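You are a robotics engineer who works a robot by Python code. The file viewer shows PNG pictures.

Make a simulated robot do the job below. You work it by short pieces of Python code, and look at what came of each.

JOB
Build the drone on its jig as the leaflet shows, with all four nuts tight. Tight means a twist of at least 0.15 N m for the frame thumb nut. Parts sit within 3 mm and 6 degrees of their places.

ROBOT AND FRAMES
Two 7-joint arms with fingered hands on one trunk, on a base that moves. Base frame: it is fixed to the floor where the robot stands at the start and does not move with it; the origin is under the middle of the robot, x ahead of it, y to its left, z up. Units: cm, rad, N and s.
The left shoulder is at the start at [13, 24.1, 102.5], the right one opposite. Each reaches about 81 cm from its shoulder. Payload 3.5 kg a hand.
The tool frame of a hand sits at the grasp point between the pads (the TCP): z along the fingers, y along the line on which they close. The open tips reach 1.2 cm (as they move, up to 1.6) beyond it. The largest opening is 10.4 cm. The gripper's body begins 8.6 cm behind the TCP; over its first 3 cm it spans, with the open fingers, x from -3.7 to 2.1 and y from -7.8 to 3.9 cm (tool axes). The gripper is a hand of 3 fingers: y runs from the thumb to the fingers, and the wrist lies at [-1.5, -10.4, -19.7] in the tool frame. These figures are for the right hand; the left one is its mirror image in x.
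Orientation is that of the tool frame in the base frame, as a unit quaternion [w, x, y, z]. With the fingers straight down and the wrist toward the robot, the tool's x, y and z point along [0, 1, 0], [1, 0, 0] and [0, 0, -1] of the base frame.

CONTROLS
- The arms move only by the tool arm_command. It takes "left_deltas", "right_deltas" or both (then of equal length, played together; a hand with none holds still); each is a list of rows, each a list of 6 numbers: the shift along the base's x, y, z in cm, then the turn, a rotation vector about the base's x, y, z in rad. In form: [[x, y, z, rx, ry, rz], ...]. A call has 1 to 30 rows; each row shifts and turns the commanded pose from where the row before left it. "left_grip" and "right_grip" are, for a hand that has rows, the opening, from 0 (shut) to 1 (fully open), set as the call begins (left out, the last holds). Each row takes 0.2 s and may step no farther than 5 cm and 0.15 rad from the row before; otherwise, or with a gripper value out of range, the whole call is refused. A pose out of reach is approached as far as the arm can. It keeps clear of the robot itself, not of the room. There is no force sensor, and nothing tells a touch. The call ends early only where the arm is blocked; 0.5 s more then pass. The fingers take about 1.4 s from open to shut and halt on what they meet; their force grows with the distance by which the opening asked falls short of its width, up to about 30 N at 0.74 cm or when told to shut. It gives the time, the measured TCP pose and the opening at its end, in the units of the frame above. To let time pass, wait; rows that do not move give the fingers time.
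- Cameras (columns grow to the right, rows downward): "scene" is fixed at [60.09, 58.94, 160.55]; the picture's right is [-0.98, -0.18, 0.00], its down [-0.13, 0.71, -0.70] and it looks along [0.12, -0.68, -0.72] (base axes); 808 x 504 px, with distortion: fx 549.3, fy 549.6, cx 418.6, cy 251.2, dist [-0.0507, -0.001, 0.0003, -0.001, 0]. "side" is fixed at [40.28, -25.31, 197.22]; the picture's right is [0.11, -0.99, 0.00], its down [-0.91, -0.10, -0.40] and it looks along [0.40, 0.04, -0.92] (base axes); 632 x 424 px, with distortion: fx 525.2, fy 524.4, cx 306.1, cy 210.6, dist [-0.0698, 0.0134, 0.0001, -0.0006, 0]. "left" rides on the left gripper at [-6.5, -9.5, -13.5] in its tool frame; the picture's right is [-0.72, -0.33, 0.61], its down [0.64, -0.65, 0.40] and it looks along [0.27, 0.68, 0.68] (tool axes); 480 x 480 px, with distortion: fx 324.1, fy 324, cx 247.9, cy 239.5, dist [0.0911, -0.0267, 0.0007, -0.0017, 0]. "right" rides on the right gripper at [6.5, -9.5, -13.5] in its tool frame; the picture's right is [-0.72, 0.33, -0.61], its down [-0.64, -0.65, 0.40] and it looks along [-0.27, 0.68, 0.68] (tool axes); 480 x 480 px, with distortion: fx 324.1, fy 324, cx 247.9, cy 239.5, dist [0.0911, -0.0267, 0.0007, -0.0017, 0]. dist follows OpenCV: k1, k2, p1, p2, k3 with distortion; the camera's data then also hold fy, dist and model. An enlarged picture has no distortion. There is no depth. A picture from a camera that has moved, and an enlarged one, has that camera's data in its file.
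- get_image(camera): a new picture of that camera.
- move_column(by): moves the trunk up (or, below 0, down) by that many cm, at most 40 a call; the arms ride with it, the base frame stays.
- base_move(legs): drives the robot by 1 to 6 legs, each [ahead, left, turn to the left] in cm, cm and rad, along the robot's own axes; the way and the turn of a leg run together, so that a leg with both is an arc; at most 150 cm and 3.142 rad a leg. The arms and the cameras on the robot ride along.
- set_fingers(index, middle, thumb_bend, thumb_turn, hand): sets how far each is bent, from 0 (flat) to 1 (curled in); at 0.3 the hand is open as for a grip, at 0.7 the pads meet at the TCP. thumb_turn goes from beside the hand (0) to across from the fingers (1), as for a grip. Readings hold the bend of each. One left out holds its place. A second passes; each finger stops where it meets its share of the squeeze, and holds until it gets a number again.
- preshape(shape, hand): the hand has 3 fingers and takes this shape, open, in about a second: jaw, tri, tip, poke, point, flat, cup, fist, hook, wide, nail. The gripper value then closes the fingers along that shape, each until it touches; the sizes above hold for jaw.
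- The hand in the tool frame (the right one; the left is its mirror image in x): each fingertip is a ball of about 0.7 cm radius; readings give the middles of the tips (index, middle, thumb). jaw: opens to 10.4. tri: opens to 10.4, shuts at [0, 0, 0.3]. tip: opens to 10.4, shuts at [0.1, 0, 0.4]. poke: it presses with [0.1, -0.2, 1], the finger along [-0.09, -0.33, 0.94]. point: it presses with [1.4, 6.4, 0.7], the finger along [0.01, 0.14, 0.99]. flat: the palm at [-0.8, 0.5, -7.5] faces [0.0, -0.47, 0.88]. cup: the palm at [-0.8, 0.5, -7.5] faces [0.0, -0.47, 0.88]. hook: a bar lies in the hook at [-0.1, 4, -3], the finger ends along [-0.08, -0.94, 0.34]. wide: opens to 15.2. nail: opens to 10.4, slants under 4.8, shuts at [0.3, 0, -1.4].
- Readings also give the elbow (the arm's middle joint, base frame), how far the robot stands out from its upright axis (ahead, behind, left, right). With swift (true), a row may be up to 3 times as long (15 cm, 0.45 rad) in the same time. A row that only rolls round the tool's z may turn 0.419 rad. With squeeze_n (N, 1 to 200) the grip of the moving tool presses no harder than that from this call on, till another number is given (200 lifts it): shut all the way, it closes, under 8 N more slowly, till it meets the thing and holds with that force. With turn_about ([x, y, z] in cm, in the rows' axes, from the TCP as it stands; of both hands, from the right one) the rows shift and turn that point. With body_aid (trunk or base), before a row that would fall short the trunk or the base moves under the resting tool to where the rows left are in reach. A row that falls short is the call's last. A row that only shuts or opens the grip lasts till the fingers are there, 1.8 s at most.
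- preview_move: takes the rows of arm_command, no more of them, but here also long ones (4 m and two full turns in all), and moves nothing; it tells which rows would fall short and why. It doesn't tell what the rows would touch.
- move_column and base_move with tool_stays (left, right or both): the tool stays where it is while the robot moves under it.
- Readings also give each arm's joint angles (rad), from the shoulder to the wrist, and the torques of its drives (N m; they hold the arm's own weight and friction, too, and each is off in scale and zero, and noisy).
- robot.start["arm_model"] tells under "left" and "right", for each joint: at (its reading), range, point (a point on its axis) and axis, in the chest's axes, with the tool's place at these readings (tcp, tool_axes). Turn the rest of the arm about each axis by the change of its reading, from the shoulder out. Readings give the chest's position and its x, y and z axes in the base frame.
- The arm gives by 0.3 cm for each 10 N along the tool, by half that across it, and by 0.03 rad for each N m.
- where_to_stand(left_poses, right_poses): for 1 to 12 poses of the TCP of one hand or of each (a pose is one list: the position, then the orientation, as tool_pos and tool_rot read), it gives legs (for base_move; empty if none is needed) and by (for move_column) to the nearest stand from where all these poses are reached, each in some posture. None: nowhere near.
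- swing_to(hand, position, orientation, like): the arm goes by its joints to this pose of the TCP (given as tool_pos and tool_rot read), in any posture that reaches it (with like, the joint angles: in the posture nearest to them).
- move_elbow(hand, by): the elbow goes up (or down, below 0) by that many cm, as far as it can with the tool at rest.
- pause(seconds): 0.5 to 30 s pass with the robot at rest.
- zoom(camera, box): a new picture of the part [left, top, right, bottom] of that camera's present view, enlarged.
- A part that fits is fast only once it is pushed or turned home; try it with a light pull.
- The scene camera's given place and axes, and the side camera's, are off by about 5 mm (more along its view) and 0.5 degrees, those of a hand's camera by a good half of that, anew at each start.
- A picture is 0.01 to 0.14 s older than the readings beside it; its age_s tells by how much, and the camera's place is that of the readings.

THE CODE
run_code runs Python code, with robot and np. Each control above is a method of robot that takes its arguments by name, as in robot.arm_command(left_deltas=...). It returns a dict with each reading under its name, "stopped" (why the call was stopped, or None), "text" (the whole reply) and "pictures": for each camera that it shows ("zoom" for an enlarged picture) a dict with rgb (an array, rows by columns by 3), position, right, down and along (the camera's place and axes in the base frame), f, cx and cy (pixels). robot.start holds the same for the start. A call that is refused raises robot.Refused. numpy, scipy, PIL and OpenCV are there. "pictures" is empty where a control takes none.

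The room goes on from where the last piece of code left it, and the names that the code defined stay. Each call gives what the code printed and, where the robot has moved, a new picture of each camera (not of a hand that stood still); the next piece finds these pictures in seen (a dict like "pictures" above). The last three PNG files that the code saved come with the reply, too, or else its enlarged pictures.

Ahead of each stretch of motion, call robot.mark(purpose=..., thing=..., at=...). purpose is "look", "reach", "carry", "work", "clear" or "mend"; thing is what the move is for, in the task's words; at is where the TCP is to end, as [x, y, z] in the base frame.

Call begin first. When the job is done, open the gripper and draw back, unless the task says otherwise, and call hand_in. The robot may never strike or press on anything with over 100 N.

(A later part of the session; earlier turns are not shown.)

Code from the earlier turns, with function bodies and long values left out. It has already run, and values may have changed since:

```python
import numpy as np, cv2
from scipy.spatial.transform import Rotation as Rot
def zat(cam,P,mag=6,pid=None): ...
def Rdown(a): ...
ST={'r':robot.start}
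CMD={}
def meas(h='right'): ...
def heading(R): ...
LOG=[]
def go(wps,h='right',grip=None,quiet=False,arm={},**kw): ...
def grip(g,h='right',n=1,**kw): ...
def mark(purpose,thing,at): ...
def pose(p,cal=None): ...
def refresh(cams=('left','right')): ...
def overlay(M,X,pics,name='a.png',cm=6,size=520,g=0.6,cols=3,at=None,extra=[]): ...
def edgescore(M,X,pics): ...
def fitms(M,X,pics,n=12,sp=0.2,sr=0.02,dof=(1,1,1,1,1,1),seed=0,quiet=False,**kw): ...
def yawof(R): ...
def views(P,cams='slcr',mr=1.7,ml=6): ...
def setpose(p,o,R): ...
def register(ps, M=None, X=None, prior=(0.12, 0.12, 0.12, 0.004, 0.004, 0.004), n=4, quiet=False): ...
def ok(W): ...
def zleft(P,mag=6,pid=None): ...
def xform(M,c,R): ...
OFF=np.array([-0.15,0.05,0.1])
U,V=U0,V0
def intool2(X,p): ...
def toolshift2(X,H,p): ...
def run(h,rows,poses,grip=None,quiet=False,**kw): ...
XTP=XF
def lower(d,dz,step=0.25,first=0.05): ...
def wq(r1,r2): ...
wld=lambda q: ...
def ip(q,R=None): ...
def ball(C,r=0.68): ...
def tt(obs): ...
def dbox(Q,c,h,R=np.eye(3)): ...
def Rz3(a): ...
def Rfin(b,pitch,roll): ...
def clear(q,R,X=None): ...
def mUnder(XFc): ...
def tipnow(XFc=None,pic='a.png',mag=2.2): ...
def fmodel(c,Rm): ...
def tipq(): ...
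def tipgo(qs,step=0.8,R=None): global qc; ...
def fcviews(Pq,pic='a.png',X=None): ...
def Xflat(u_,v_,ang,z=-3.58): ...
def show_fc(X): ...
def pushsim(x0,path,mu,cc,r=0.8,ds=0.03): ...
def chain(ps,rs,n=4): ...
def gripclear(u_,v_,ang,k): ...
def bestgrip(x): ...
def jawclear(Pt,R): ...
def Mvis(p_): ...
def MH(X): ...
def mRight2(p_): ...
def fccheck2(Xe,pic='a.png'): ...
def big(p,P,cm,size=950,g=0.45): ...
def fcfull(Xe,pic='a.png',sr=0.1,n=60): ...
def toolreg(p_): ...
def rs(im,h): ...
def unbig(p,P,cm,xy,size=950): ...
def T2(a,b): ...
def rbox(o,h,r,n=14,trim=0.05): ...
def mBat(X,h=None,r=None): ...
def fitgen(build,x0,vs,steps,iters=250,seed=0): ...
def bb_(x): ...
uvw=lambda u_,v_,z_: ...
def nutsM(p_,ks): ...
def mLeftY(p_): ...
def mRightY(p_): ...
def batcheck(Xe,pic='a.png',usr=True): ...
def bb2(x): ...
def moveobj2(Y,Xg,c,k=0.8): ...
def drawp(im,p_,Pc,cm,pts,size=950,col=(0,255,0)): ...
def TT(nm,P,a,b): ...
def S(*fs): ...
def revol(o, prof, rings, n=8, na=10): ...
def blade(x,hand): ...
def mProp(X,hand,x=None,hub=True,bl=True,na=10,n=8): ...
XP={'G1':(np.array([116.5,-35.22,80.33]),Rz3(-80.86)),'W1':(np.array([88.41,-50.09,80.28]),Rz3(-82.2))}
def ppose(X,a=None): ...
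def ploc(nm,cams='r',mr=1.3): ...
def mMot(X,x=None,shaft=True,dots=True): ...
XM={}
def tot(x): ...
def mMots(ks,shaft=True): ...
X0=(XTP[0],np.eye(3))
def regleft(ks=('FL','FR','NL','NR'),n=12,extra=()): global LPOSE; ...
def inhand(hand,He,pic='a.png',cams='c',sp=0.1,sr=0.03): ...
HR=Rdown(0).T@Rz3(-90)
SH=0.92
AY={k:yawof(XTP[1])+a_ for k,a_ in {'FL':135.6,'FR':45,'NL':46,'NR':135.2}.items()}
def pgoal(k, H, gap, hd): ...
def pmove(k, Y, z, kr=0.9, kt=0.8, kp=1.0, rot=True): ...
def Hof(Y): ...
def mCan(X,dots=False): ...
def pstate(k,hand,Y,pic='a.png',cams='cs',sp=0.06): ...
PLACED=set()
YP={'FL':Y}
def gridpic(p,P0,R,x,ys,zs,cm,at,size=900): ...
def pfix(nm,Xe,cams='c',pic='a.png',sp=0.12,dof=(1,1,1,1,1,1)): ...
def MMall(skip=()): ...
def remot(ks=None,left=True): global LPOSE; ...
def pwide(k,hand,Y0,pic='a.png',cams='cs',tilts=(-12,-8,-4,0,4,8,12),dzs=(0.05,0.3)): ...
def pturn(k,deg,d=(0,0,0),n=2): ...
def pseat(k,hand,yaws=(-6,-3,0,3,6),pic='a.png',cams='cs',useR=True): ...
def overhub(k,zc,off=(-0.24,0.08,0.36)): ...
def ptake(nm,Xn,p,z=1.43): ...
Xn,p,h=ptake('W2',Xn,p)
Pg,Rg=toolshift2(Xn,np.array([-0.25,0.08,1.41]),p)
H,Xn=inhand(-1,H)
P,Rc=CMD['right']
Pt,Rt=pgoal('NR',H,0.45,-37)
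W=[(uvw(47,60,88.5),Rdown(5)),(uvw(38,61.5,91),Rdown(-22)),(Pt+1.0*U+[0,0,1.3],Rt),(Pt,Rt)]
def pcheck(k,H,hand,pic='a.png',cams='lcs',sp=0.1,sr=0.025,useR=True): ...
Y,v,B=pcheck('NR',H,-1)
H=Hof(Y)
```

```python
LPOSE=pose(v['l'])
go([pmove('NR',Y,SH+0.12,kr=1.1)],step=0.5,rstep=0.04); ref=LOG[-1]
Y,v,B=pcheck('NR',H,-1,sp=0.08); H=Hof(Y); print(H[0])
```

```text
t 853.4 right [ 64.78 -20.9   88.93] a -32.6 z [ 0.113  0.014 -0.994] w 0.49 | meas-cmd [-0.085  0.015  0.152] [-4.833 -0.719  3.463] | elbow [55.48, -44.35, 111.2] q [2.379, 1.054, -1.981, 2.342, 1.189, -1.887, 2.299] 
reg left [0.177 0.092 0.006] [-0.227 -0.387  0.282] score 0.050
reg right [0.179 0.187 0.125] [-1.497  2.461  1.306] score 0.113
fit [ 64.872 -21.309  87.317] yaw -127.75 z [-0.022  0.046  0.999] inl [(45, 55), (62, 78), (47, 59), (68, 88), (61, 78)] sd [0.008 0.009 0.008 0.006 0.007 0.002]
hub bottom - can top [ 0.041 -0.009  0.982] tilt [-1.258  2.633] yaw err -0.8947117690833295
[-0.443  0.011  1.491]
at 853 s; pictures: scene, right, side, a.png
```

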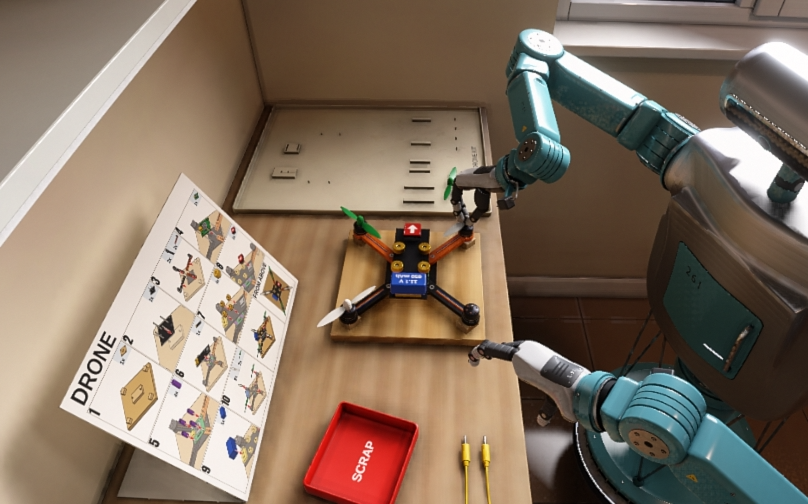

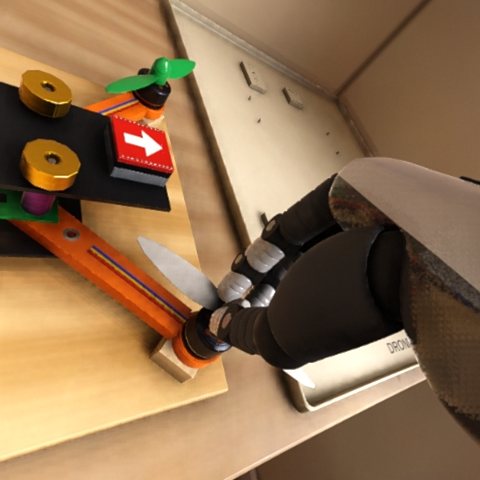

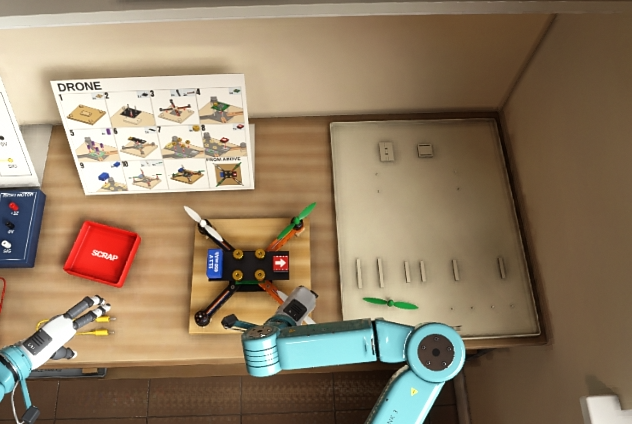

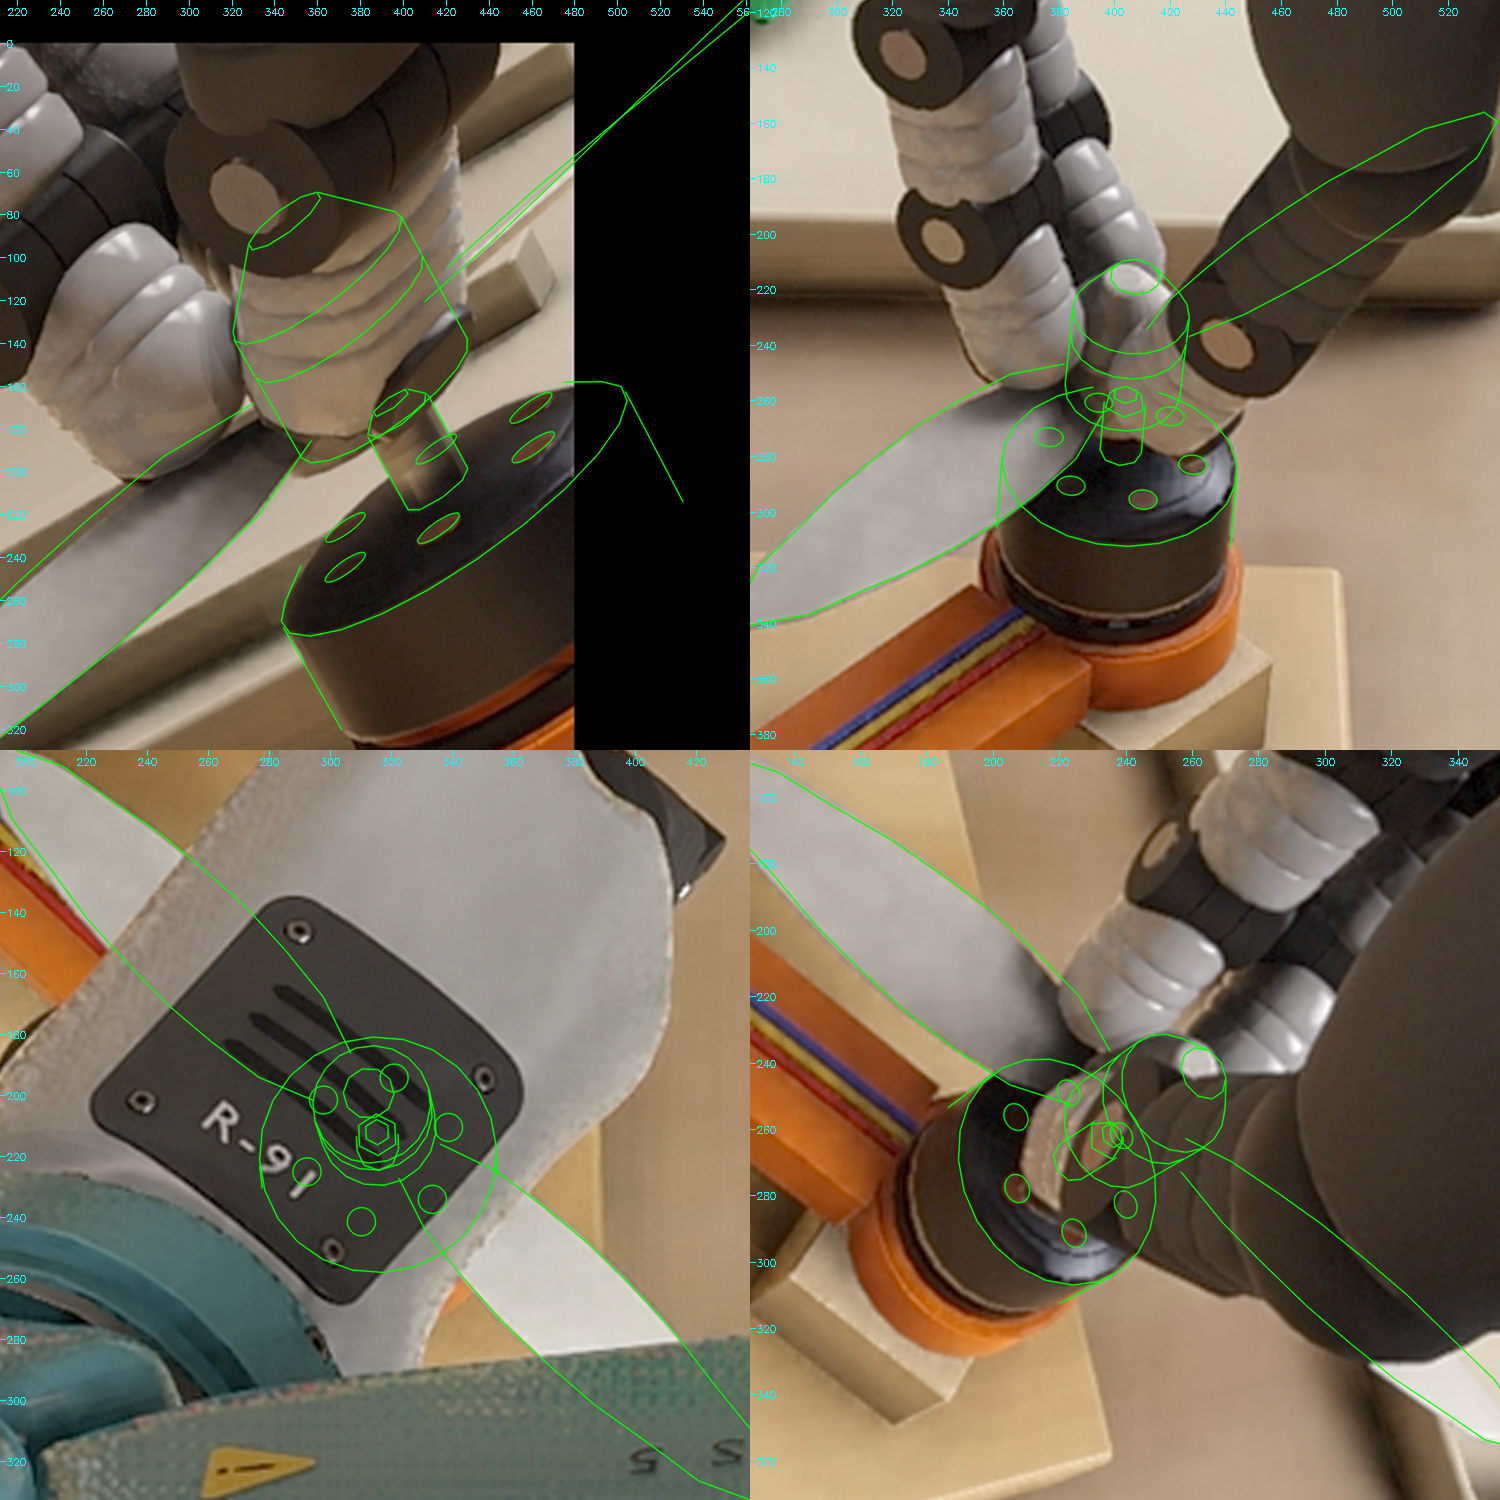

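```python
LPOSE=pose(v['l'])
mark('work','white propeller',CMD['right'][0]-[0,0,1.2])
lower((-0.02,0.0),1.05,step=0.3,first=0.15)
print(wq(LOG[-1],ref))
def lreg(k):
    global LPOSE
    refresh(); ps=[zleft(XM[j][0]+[0,0,0.3],6) for j in XM]+[zleft(wld((-3,-3,-1)),1.6)]; register(ps,MMall(),X0,prior=(.2,.2,.2,.003,.003,.003),n=20); LPOSE=pose(ps[0])
lreg('NR')
Y=pseat('NR',-1,yaws=(-6,-3,0,3,6))
```

```text
t 854.9 right [ 64.87 -20.94  88.  ] a -32.6 z [ 0.113  0.014 -0.994] w 0.58 | meas-cmd [ 0.025 -0.025  0.272] [-4.833 -0.719  3.463] | elbow [55.72, -44.32, 110.09] q [2.353, 1.054, -1.991, 2.347, 1.161, -1.878, 2.314] 
t 854.9 force on hand (tool) [ 0.5  1.4 -2. ] Tz -0.04 +- 0.09 res [ 0.5  1.9 -0.2  0.9 -0.3  0.4  0.1] dtau [-0.63  0.88 -0.58  0.77  0.37  0.34 -0.04] tips [[0.6, 0.92, 0.33], [-1.09, 1.06, 0.38], [0.02, -1.21, 0.25]]
reg left [-0.069 -0.09  -0.058] [-0.381  0.406  0.315] score 0.053
reg left [-0.052  0.038  0.037] [-1.744  1.448 -0.469] score 0.063
score 0.089 motor moved [-0.037  0.009  0.077] hub - can [ 0.06   0.036 -0.024] tilt along/across arm [ 0.29  -1.154] yaw err -0.3 in hand [-0.421 -0.13   1.48 ]
at 855 s; pictures: scene, right, side, a.png
```

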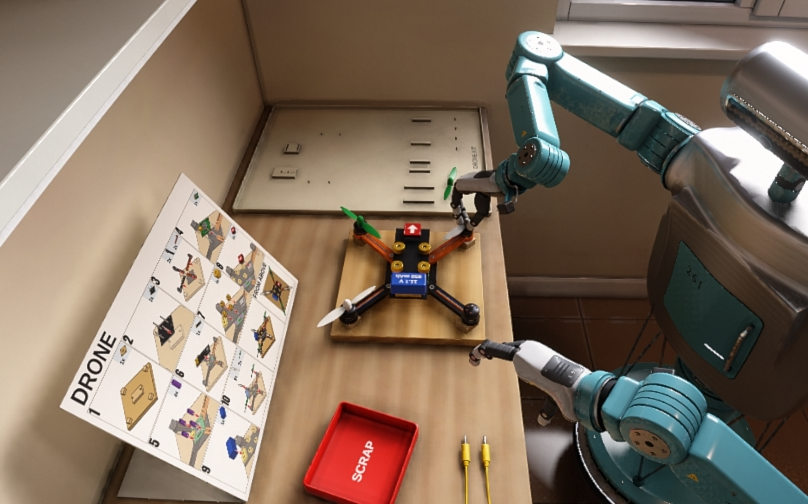

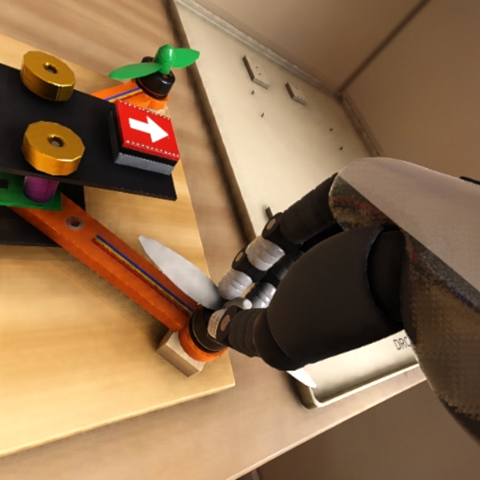

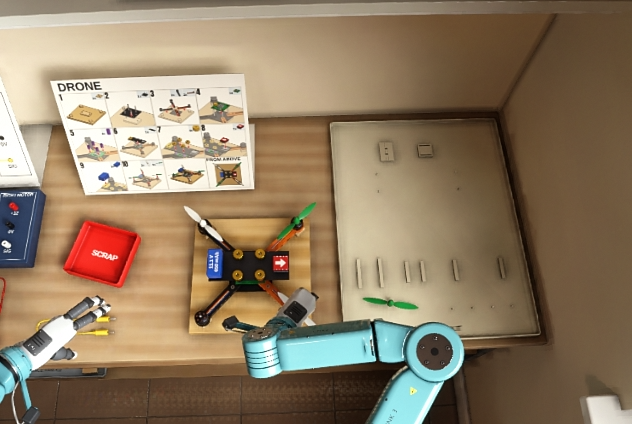

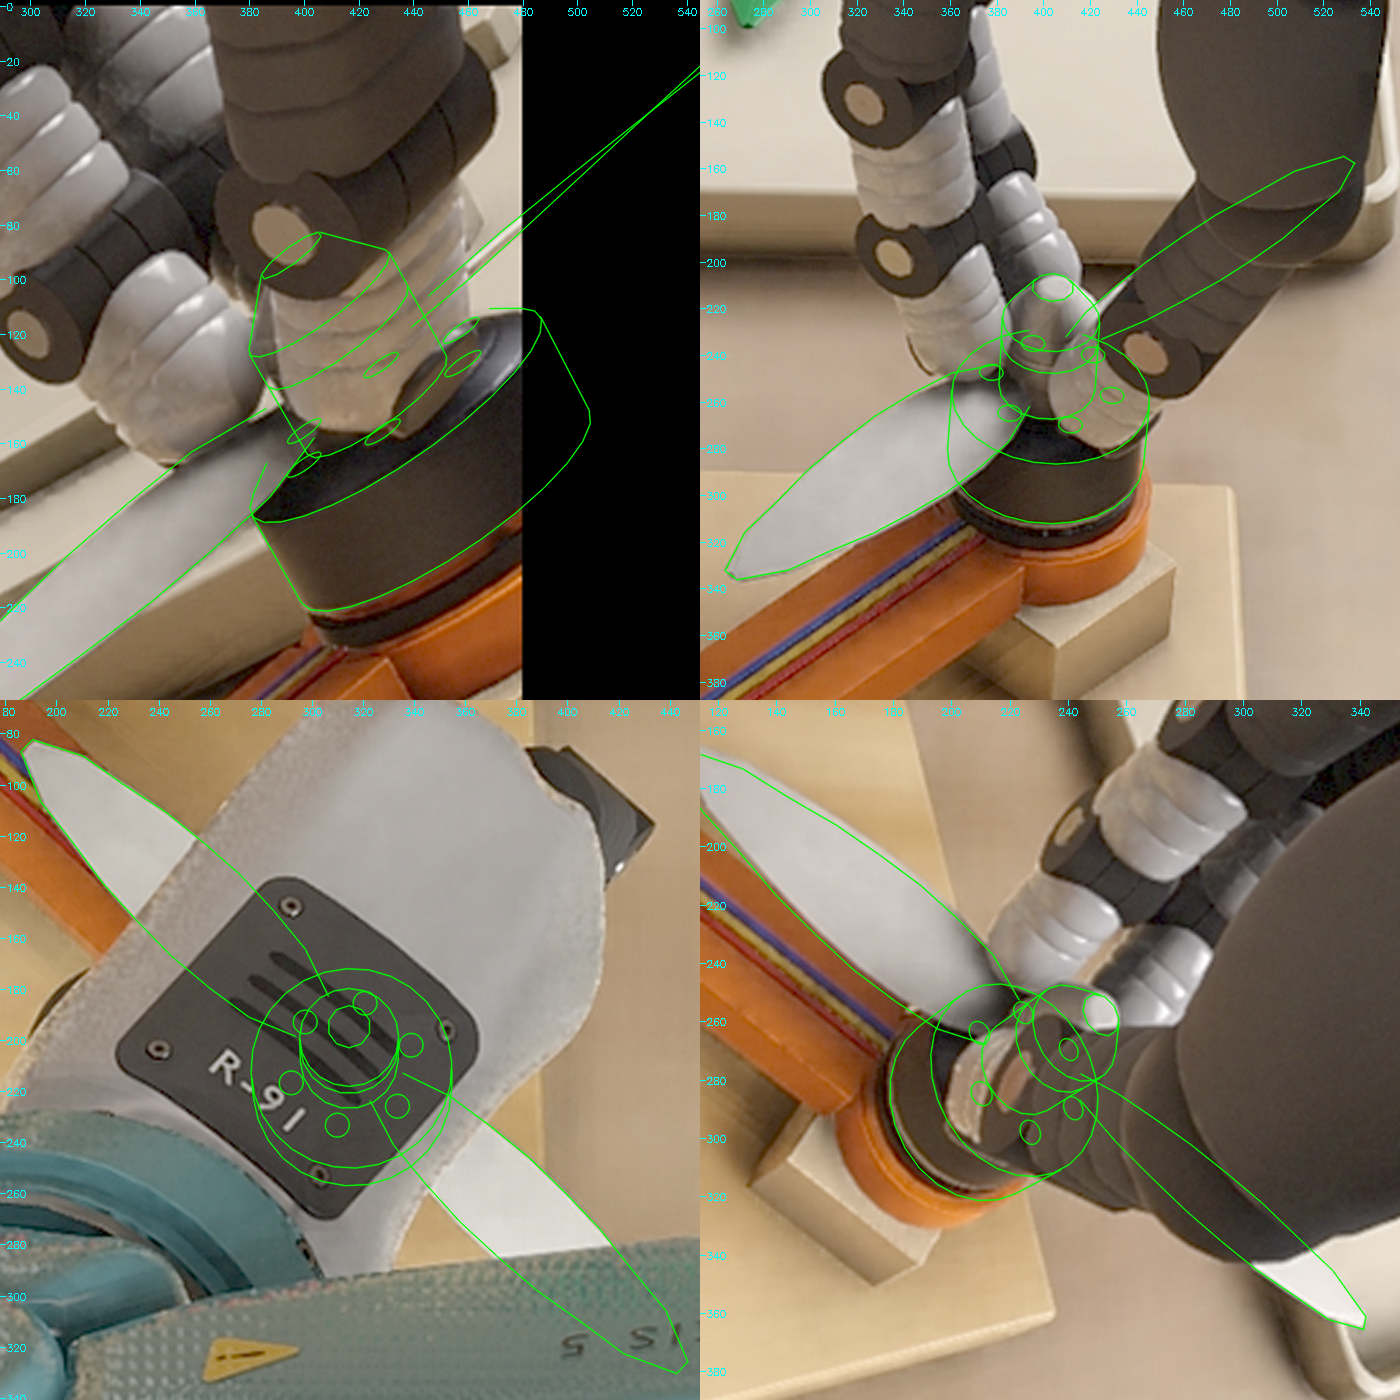

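```python
lower((0,0),0.35,step=0.2,first=0.17)
print(wq(LOG[-1],ref))
lreg('NR'); Y=pseat('NR',-1,yaws=(-6,-3,0,3,6),pic='b.png')
if abs((yawof(Y[1])-AY['NR']+90)%180-90)<3.5:
    P,Rc=CMD['right']
    run('right',[[0,0,0.4,0,0,0],[0,0,0.35,0,0,0]],[(P,Rc),(P+[0,0,0.4],Rc),(P+[0,0,0.75],Rc)])
    print(wq(LOG[-1],ref))
    lreg('NR'); Y=pseat('NR',-1,yaws=(-6,-3,0,3,6))
```

```text
t 856.0 right [ 64.81 -20.89  87.7 ] a -32.7 z [ 0.116  0.013 -0.993] w 0.69 | meas-cmd [-0.035  0.025  0.322] [-5.52  -3.468  1.643] | elbow [55.87, -44.64, 110.23] q [2.346, 1.054, -1.993, 2.349, 1.154, -1.876, 2.32] 
t 856.0 force on hand (tool) [-0.7  2.8 -3.7] Tz -0.01 +- 0.09 res [ 0.   0.9 -0.5  1.5 -0.7  0.   0.3] dtau [-1.35 -0.01 -0.84  1.18  0.44  0.76  0.  ] tips [[0.58, 1.06, 0.44], [-1.09, 1.01, 0.39], [0.02, -1.13, 0.31]]
reg left [ 0.021 -0.028 -0.014] [ 0.258 -0.174  0.442] score 0.053
reg left [-0.075  0.051  0.05 ] [-1.679  1.586 -0.857] score 0.063
score 0.095 motor moved [-0.057 -0.041 -0.094] hub - can [0.065 0.07  0.129] tilt along/across arm [ 0.146 -0.276] yaw err -0.4 in hand [-0.434 -0.034  1.203]
t 856.8 right [ 64.78 -20.75  87.9 ] a -32.6 z [ 0.108  0.014 -0.994] w 0.5 | meas-cmd [-0.065  0.165 -0.228] [-4.999  3.743  3.496] | elbow [55.68, -44.17, 110.22] q [2.353, 1.054, -1.983, 2.344, 1.166, -1.88, 2.309] 
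t 856.8 force on hand (tool) [-0.5 -0.1  3.9] Tz -0.01 +- 0.09 res [ 0.6  0.9 -0.4  0.6 -0.2  0.2  0.1] dtau [ 1.73  0.23  0.97 -0.01 -0.46 -0.13  0.07] tips [[0.55, 0.93, 0.38], [-1.09, 1.01, 0.39], [0.02, -1.24, 0.36]]
reg left [-0.02  -0.04  -0.051] [ 2.684 -4.307  2.6  ] score 0.054
reg left [-0.075  0.05   0.053] [-1.967  1.566 -0.858] score 0.063
score 0.090 motor moved [-0.011 -0.04   0.083] hub - can [-0.027  0.145  0.028] tilt along/across arm [ 0.369 -1.266] yaw err -0.7 in hand [-0.501 -0.018  1.326]
at 857 s; pictures: scene, side, b.png, a.png
```

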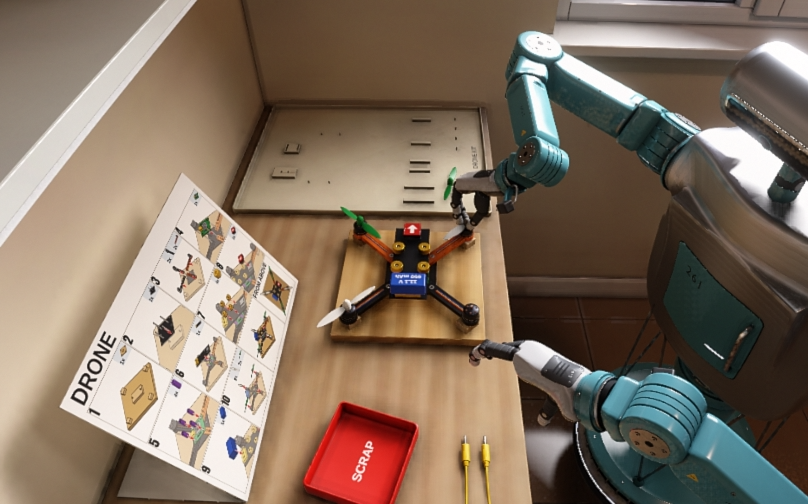

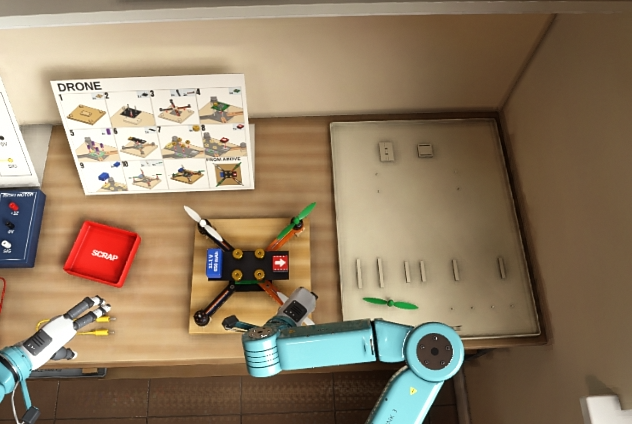

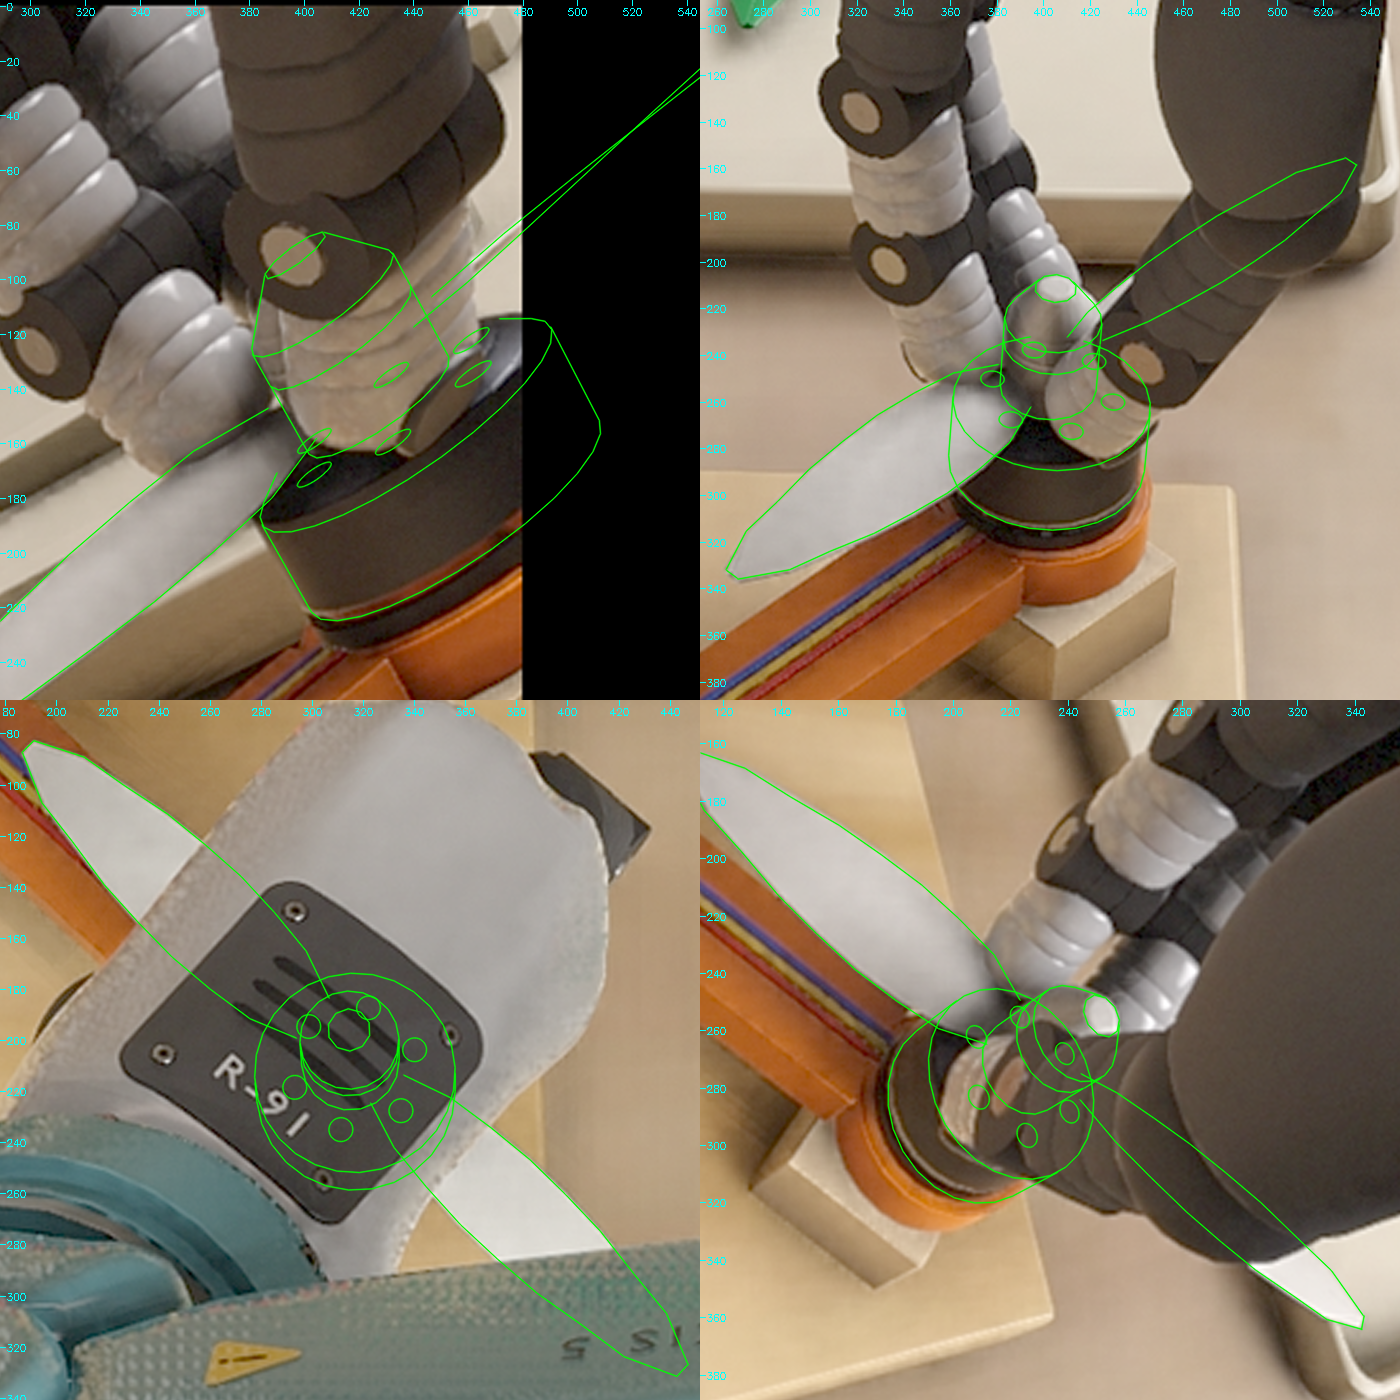

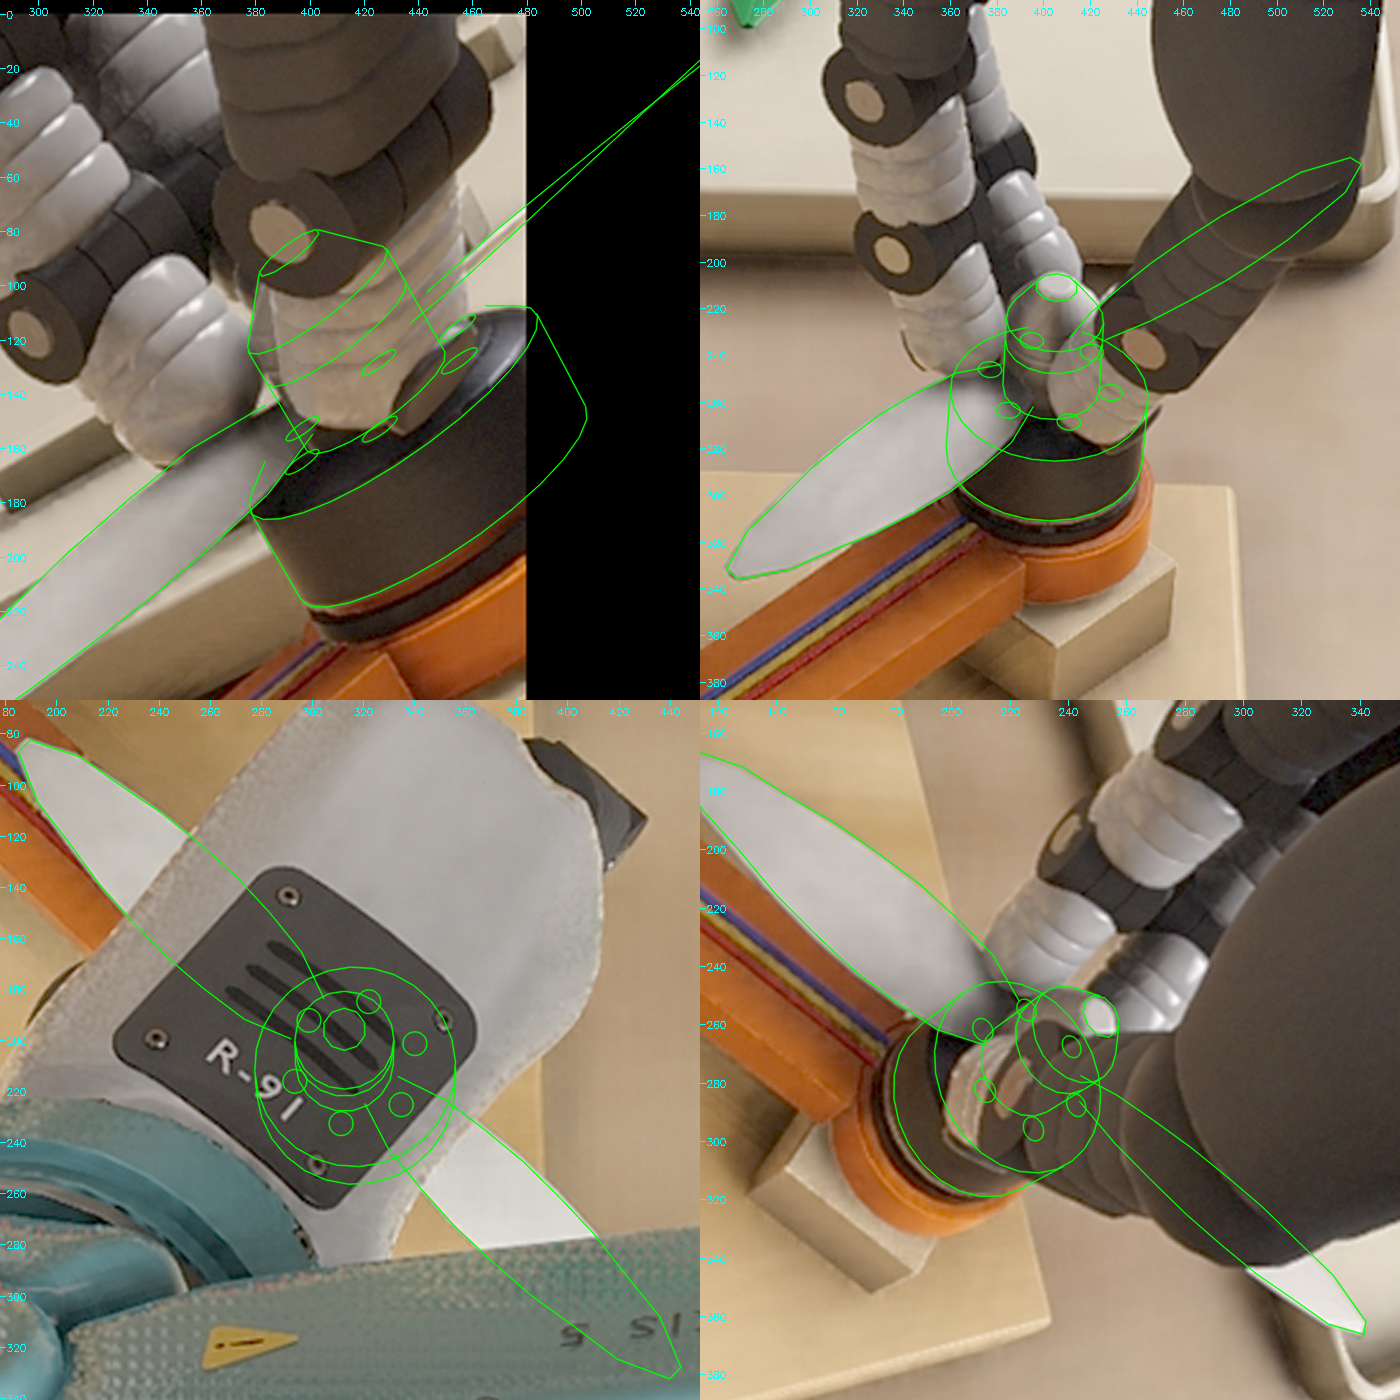

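```python
PLACED.add('NR'); YP['NR']=Y
P,Rc=CMD['right']; mark('clear','white propeller',P+[0,0,3])
run('right',[[0,0,-0.2,0,0,0],[0,0,0,0,0,0],[0,0,0.6,0,0,0]],[(P+[0,0,z_],Rc) for z_ in (0,-.2,-.2,.4)],0.17,quiet=True,squeeze_n=12)
Pg,Rg=ppose(XP['G2']); mark('reach','green propeller',Pg)
W=[(P+[0,0,3.2],None),(uvw(43,63.5,90.5),Rdown(-12)),(Pg-1.2*U+[0,0,4.4],Rg),(Pg+[0,0,2.3],Rg)]
if ok(W): go(W,blend=2.5)
lreg('NR'); remot()
Xn,p=ploc('G2')
```

```text
9 rows: every row is in reach
elbow min z 102 max u 65 end [ 38. -60. 103.] min margins [0.62 0.66 0.66 0.16 1.66 0.06 0.72] q end [ 1.98  1.91 -1.64  2.18  1.05 -1.21  0.95]
t 860.2 right [ 70.37 -41.12  84.24] a -3.2 z [-0.006 -0.003 -1.   ] w 1.93 | meas-cmd [ 0.097 -0.056  0.114] [-2.655  5.738  3.99 ] | elbow [39.09, -58.96, 96.27] q [2.55, 1.957, -2.014, 2.166, 1.005, -1.417, 0.812] 
reg left [ 0.059  0.038 -0.001] [-3.857  5.439 -1.445] score 0.058
FL [82.683  2.852 86.341] moved [0.01 0.04 0.  ] angle 135.34 score 0.120 prop [-0.014 -0.007  0.06 ] tilt [-0.888  0.47 ] yaw err 0.7
FR [ 85.709 -18.24   86.368] moved [-0.02  0.05  0.  ] angle 44.84 score 0.113 prop [ 0.018 -0.017 -0.029] tilt [-0.645 -0.422] yaw err -0.2
NL [61.592 -0.543 86.333] moved [0.01 0.08 0.  ] angle -134.07 score 0.181 
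NR [ 64.825 -21.22   86.326] moved [-0.01  0.08 -0.01] angle -45.17 score 0.134 prop [-0.012 -0.011  0.017] tilt [-0.745  0.576] yaw err -0.5
reg left [ 0.005  0.055 -0.001] [ 0.2   -0.257 -1.13 ] score 0.034
fit [ 70.474 -41.407  80.383] yaw -93.59 z [0. 0. 1.] inl [(102, 113)] sd [0.037 0.028 0.071 0.003]
in tool [-0.236  0.041  3.799] shift [-0.066 -0.085  0.056] yaw -0.12200277151130479
at 860 s; pictures: scene, right, side, a.png
```

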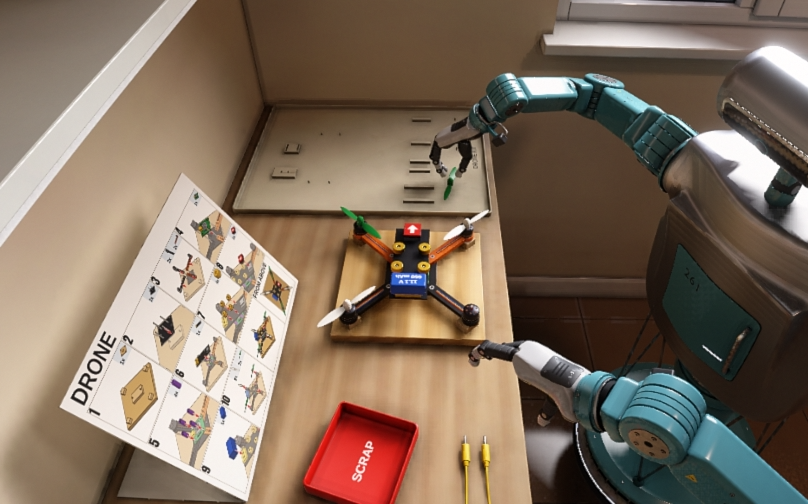

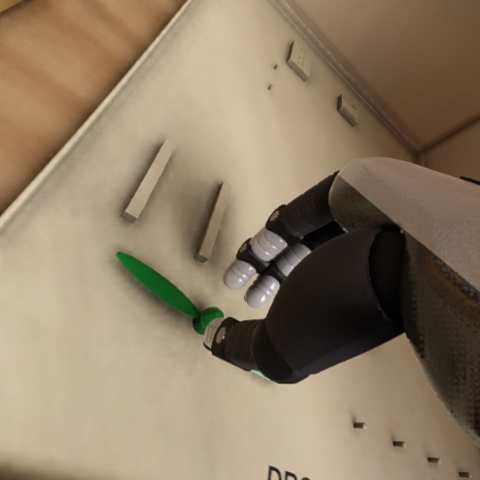

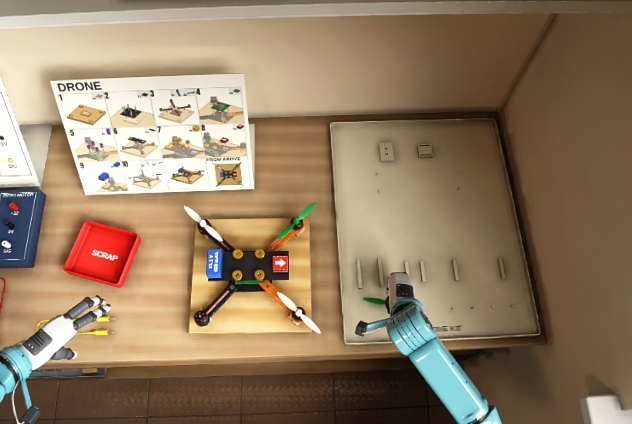

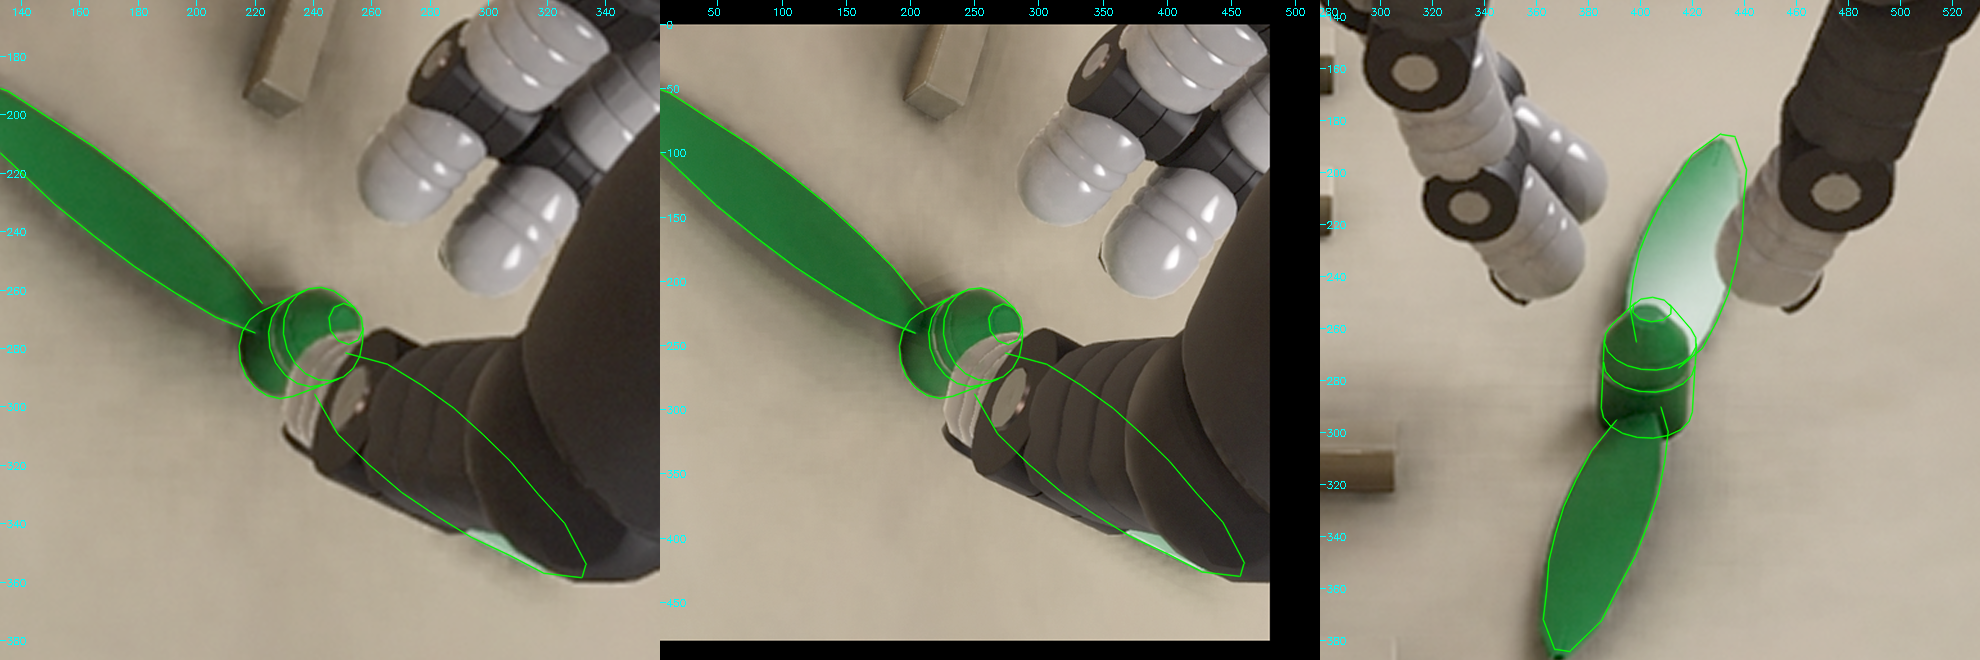

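```python
Xn,p,h=ptake('G2',Xn,p,z=1.38)
if abs(h[0]+0.22)<0.22 and abs(h[1]-0.06)<0.25 and 1.3<h[2]<1.55:
    grip(0.05,squeeze_n=6); H,Xn=inhand(1,(np.array([-0.25,0,h[2]]),HR))
```

```text
t 861.5 right [ 70.26 -41.09  81.72] a -3.2 z [-0.004 -0.001 -1.   ] w 1.93 | meas-cmd [ 0.018 -0.009 -0.017] [-1.285  4.282  3.99 ] | elbow [38.13, -59.12, 96.25] q [2.508, 1.974, -2.068, 2.169, 0.955, -1.342, 0.841] 
fit [ 70.397 -41.446  80.287] yaw -93.61 z [0. 0. 1.] inl [(94, 108)] sd [0.036 0.027 0.055 0.004]
in tool [-0.241  0.138  1.391] shift [-0.143 -0.124 -0.039] yaw -0.14510937300720173
t 862.7 right [ 70.28 -41.09  81.75] a -3.2 z [-0.003 -0.003 -1.   ] w 0.72 | meas-cmd [ 0.038 -0.009  0.013] [-2.741  2.912  3.99 ] | elbow [38.13, -59.12, 96.25] q [2.51, 1.972, -2.066, 2.169, 0.955, -1.342, 0.841] 
  tips [[0.61, 1.17, 0.43], [-1.14, 0.96, 0.44], [0.06, -1.08, 0.34]] [0.67, 0.67, 0.67, 1.0]
fit [ 70.092 -41.336  80.255] yaw -96.25 z [0.116 0.005 0.993] inl [(51, 65), (36, 48)] sd [0.055 0.05  0.092 0.009 0.015 0.006]
in tool [-0.143 -0.19   1.451] turn [ 6.374 -0.73   2.914]
at 863 s; pictures: scene, right, side, a.png
```

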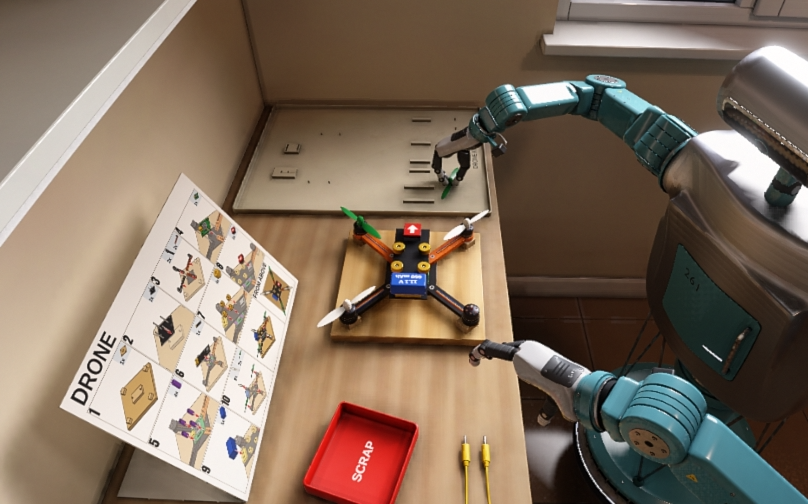

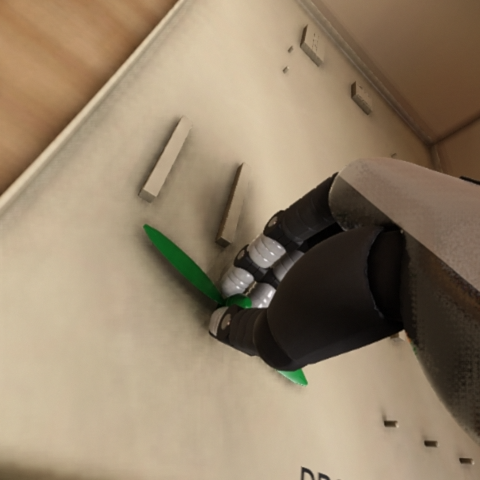

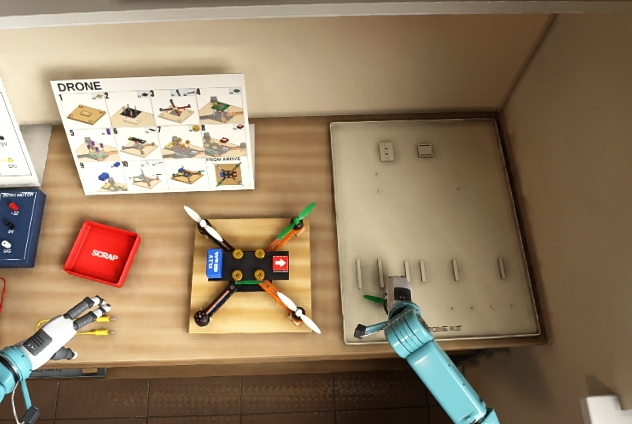

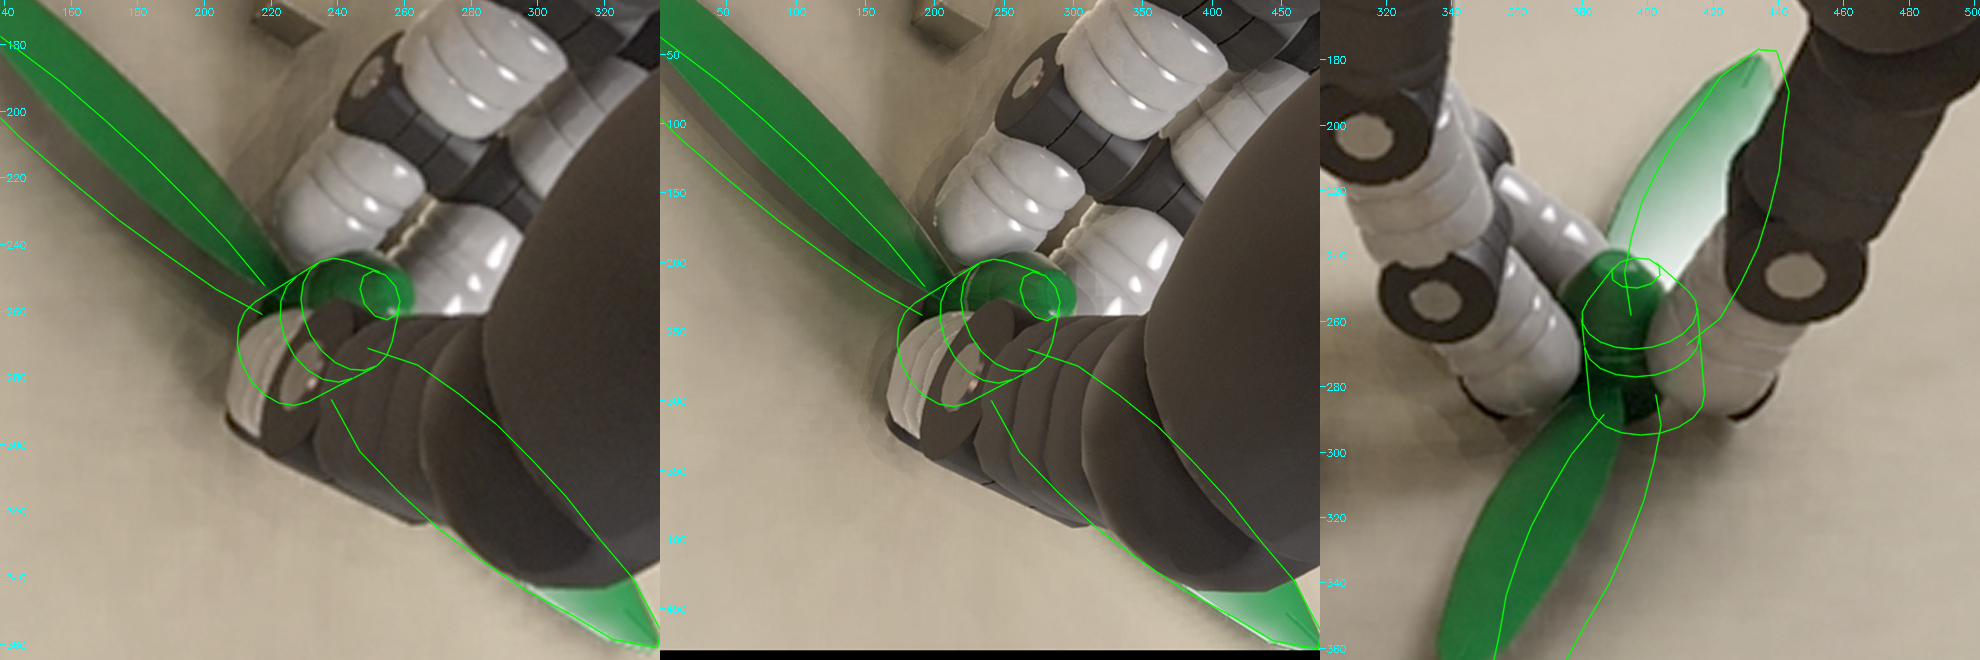

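```python
def inhand2(hand,He,yaws=(-6,-3,0,3,6),pic='a.png',cams='c'):
    refresh(); c,R=meas(); Xe=(c+R@He[0],R@He[1]); p=zat('right',Xe[0]+[0,0,0.8],1.3); q=zat('right',Xe[0]+[0,0,0.8],3.2); best=None
    for yw in yaws:
        X=(Xe[0],Rz3(yw)@Xe[1]); X=fitms(mProp(X,hand),X,[p,q],n=12,sp=0.08,sr=0.025,prior=(.2,.2,.12,.1,.1,.1),rng=(0.15,0.1,0.06,0.04),quiet=True); sc=edgescore(mProp(X,hand),X,[p,q])
        if best is None or sc>best[0]: best=(sc,X)
    Xn=best[1]; H_=intool2(Xn,p); print('score %.3f'%best[0],'in tool',H_[0],'turn',np.degrees(Rot.from_matrix(H_[1]@HR.T).as_rotvec()))
    if pic: overlay(mProp(Xn,hand),Xn,[p,q]+views(Xn[0]+[0,0,1.5],cams),name=pic,cm=4,size=660,at=Xn[0]+[0,0,1.0])
    return H_,Xn
H,Xn=inhand2(1,(np.array([-0.25,0.05,1.38]),HR),yaws=(-9,-7,-5,-3))
```

```text
score 0.100 in tool [-0.251  0.15   1.401] turn [-0.41   0.49   5.832]
at 863 s; pictures: a.png
```

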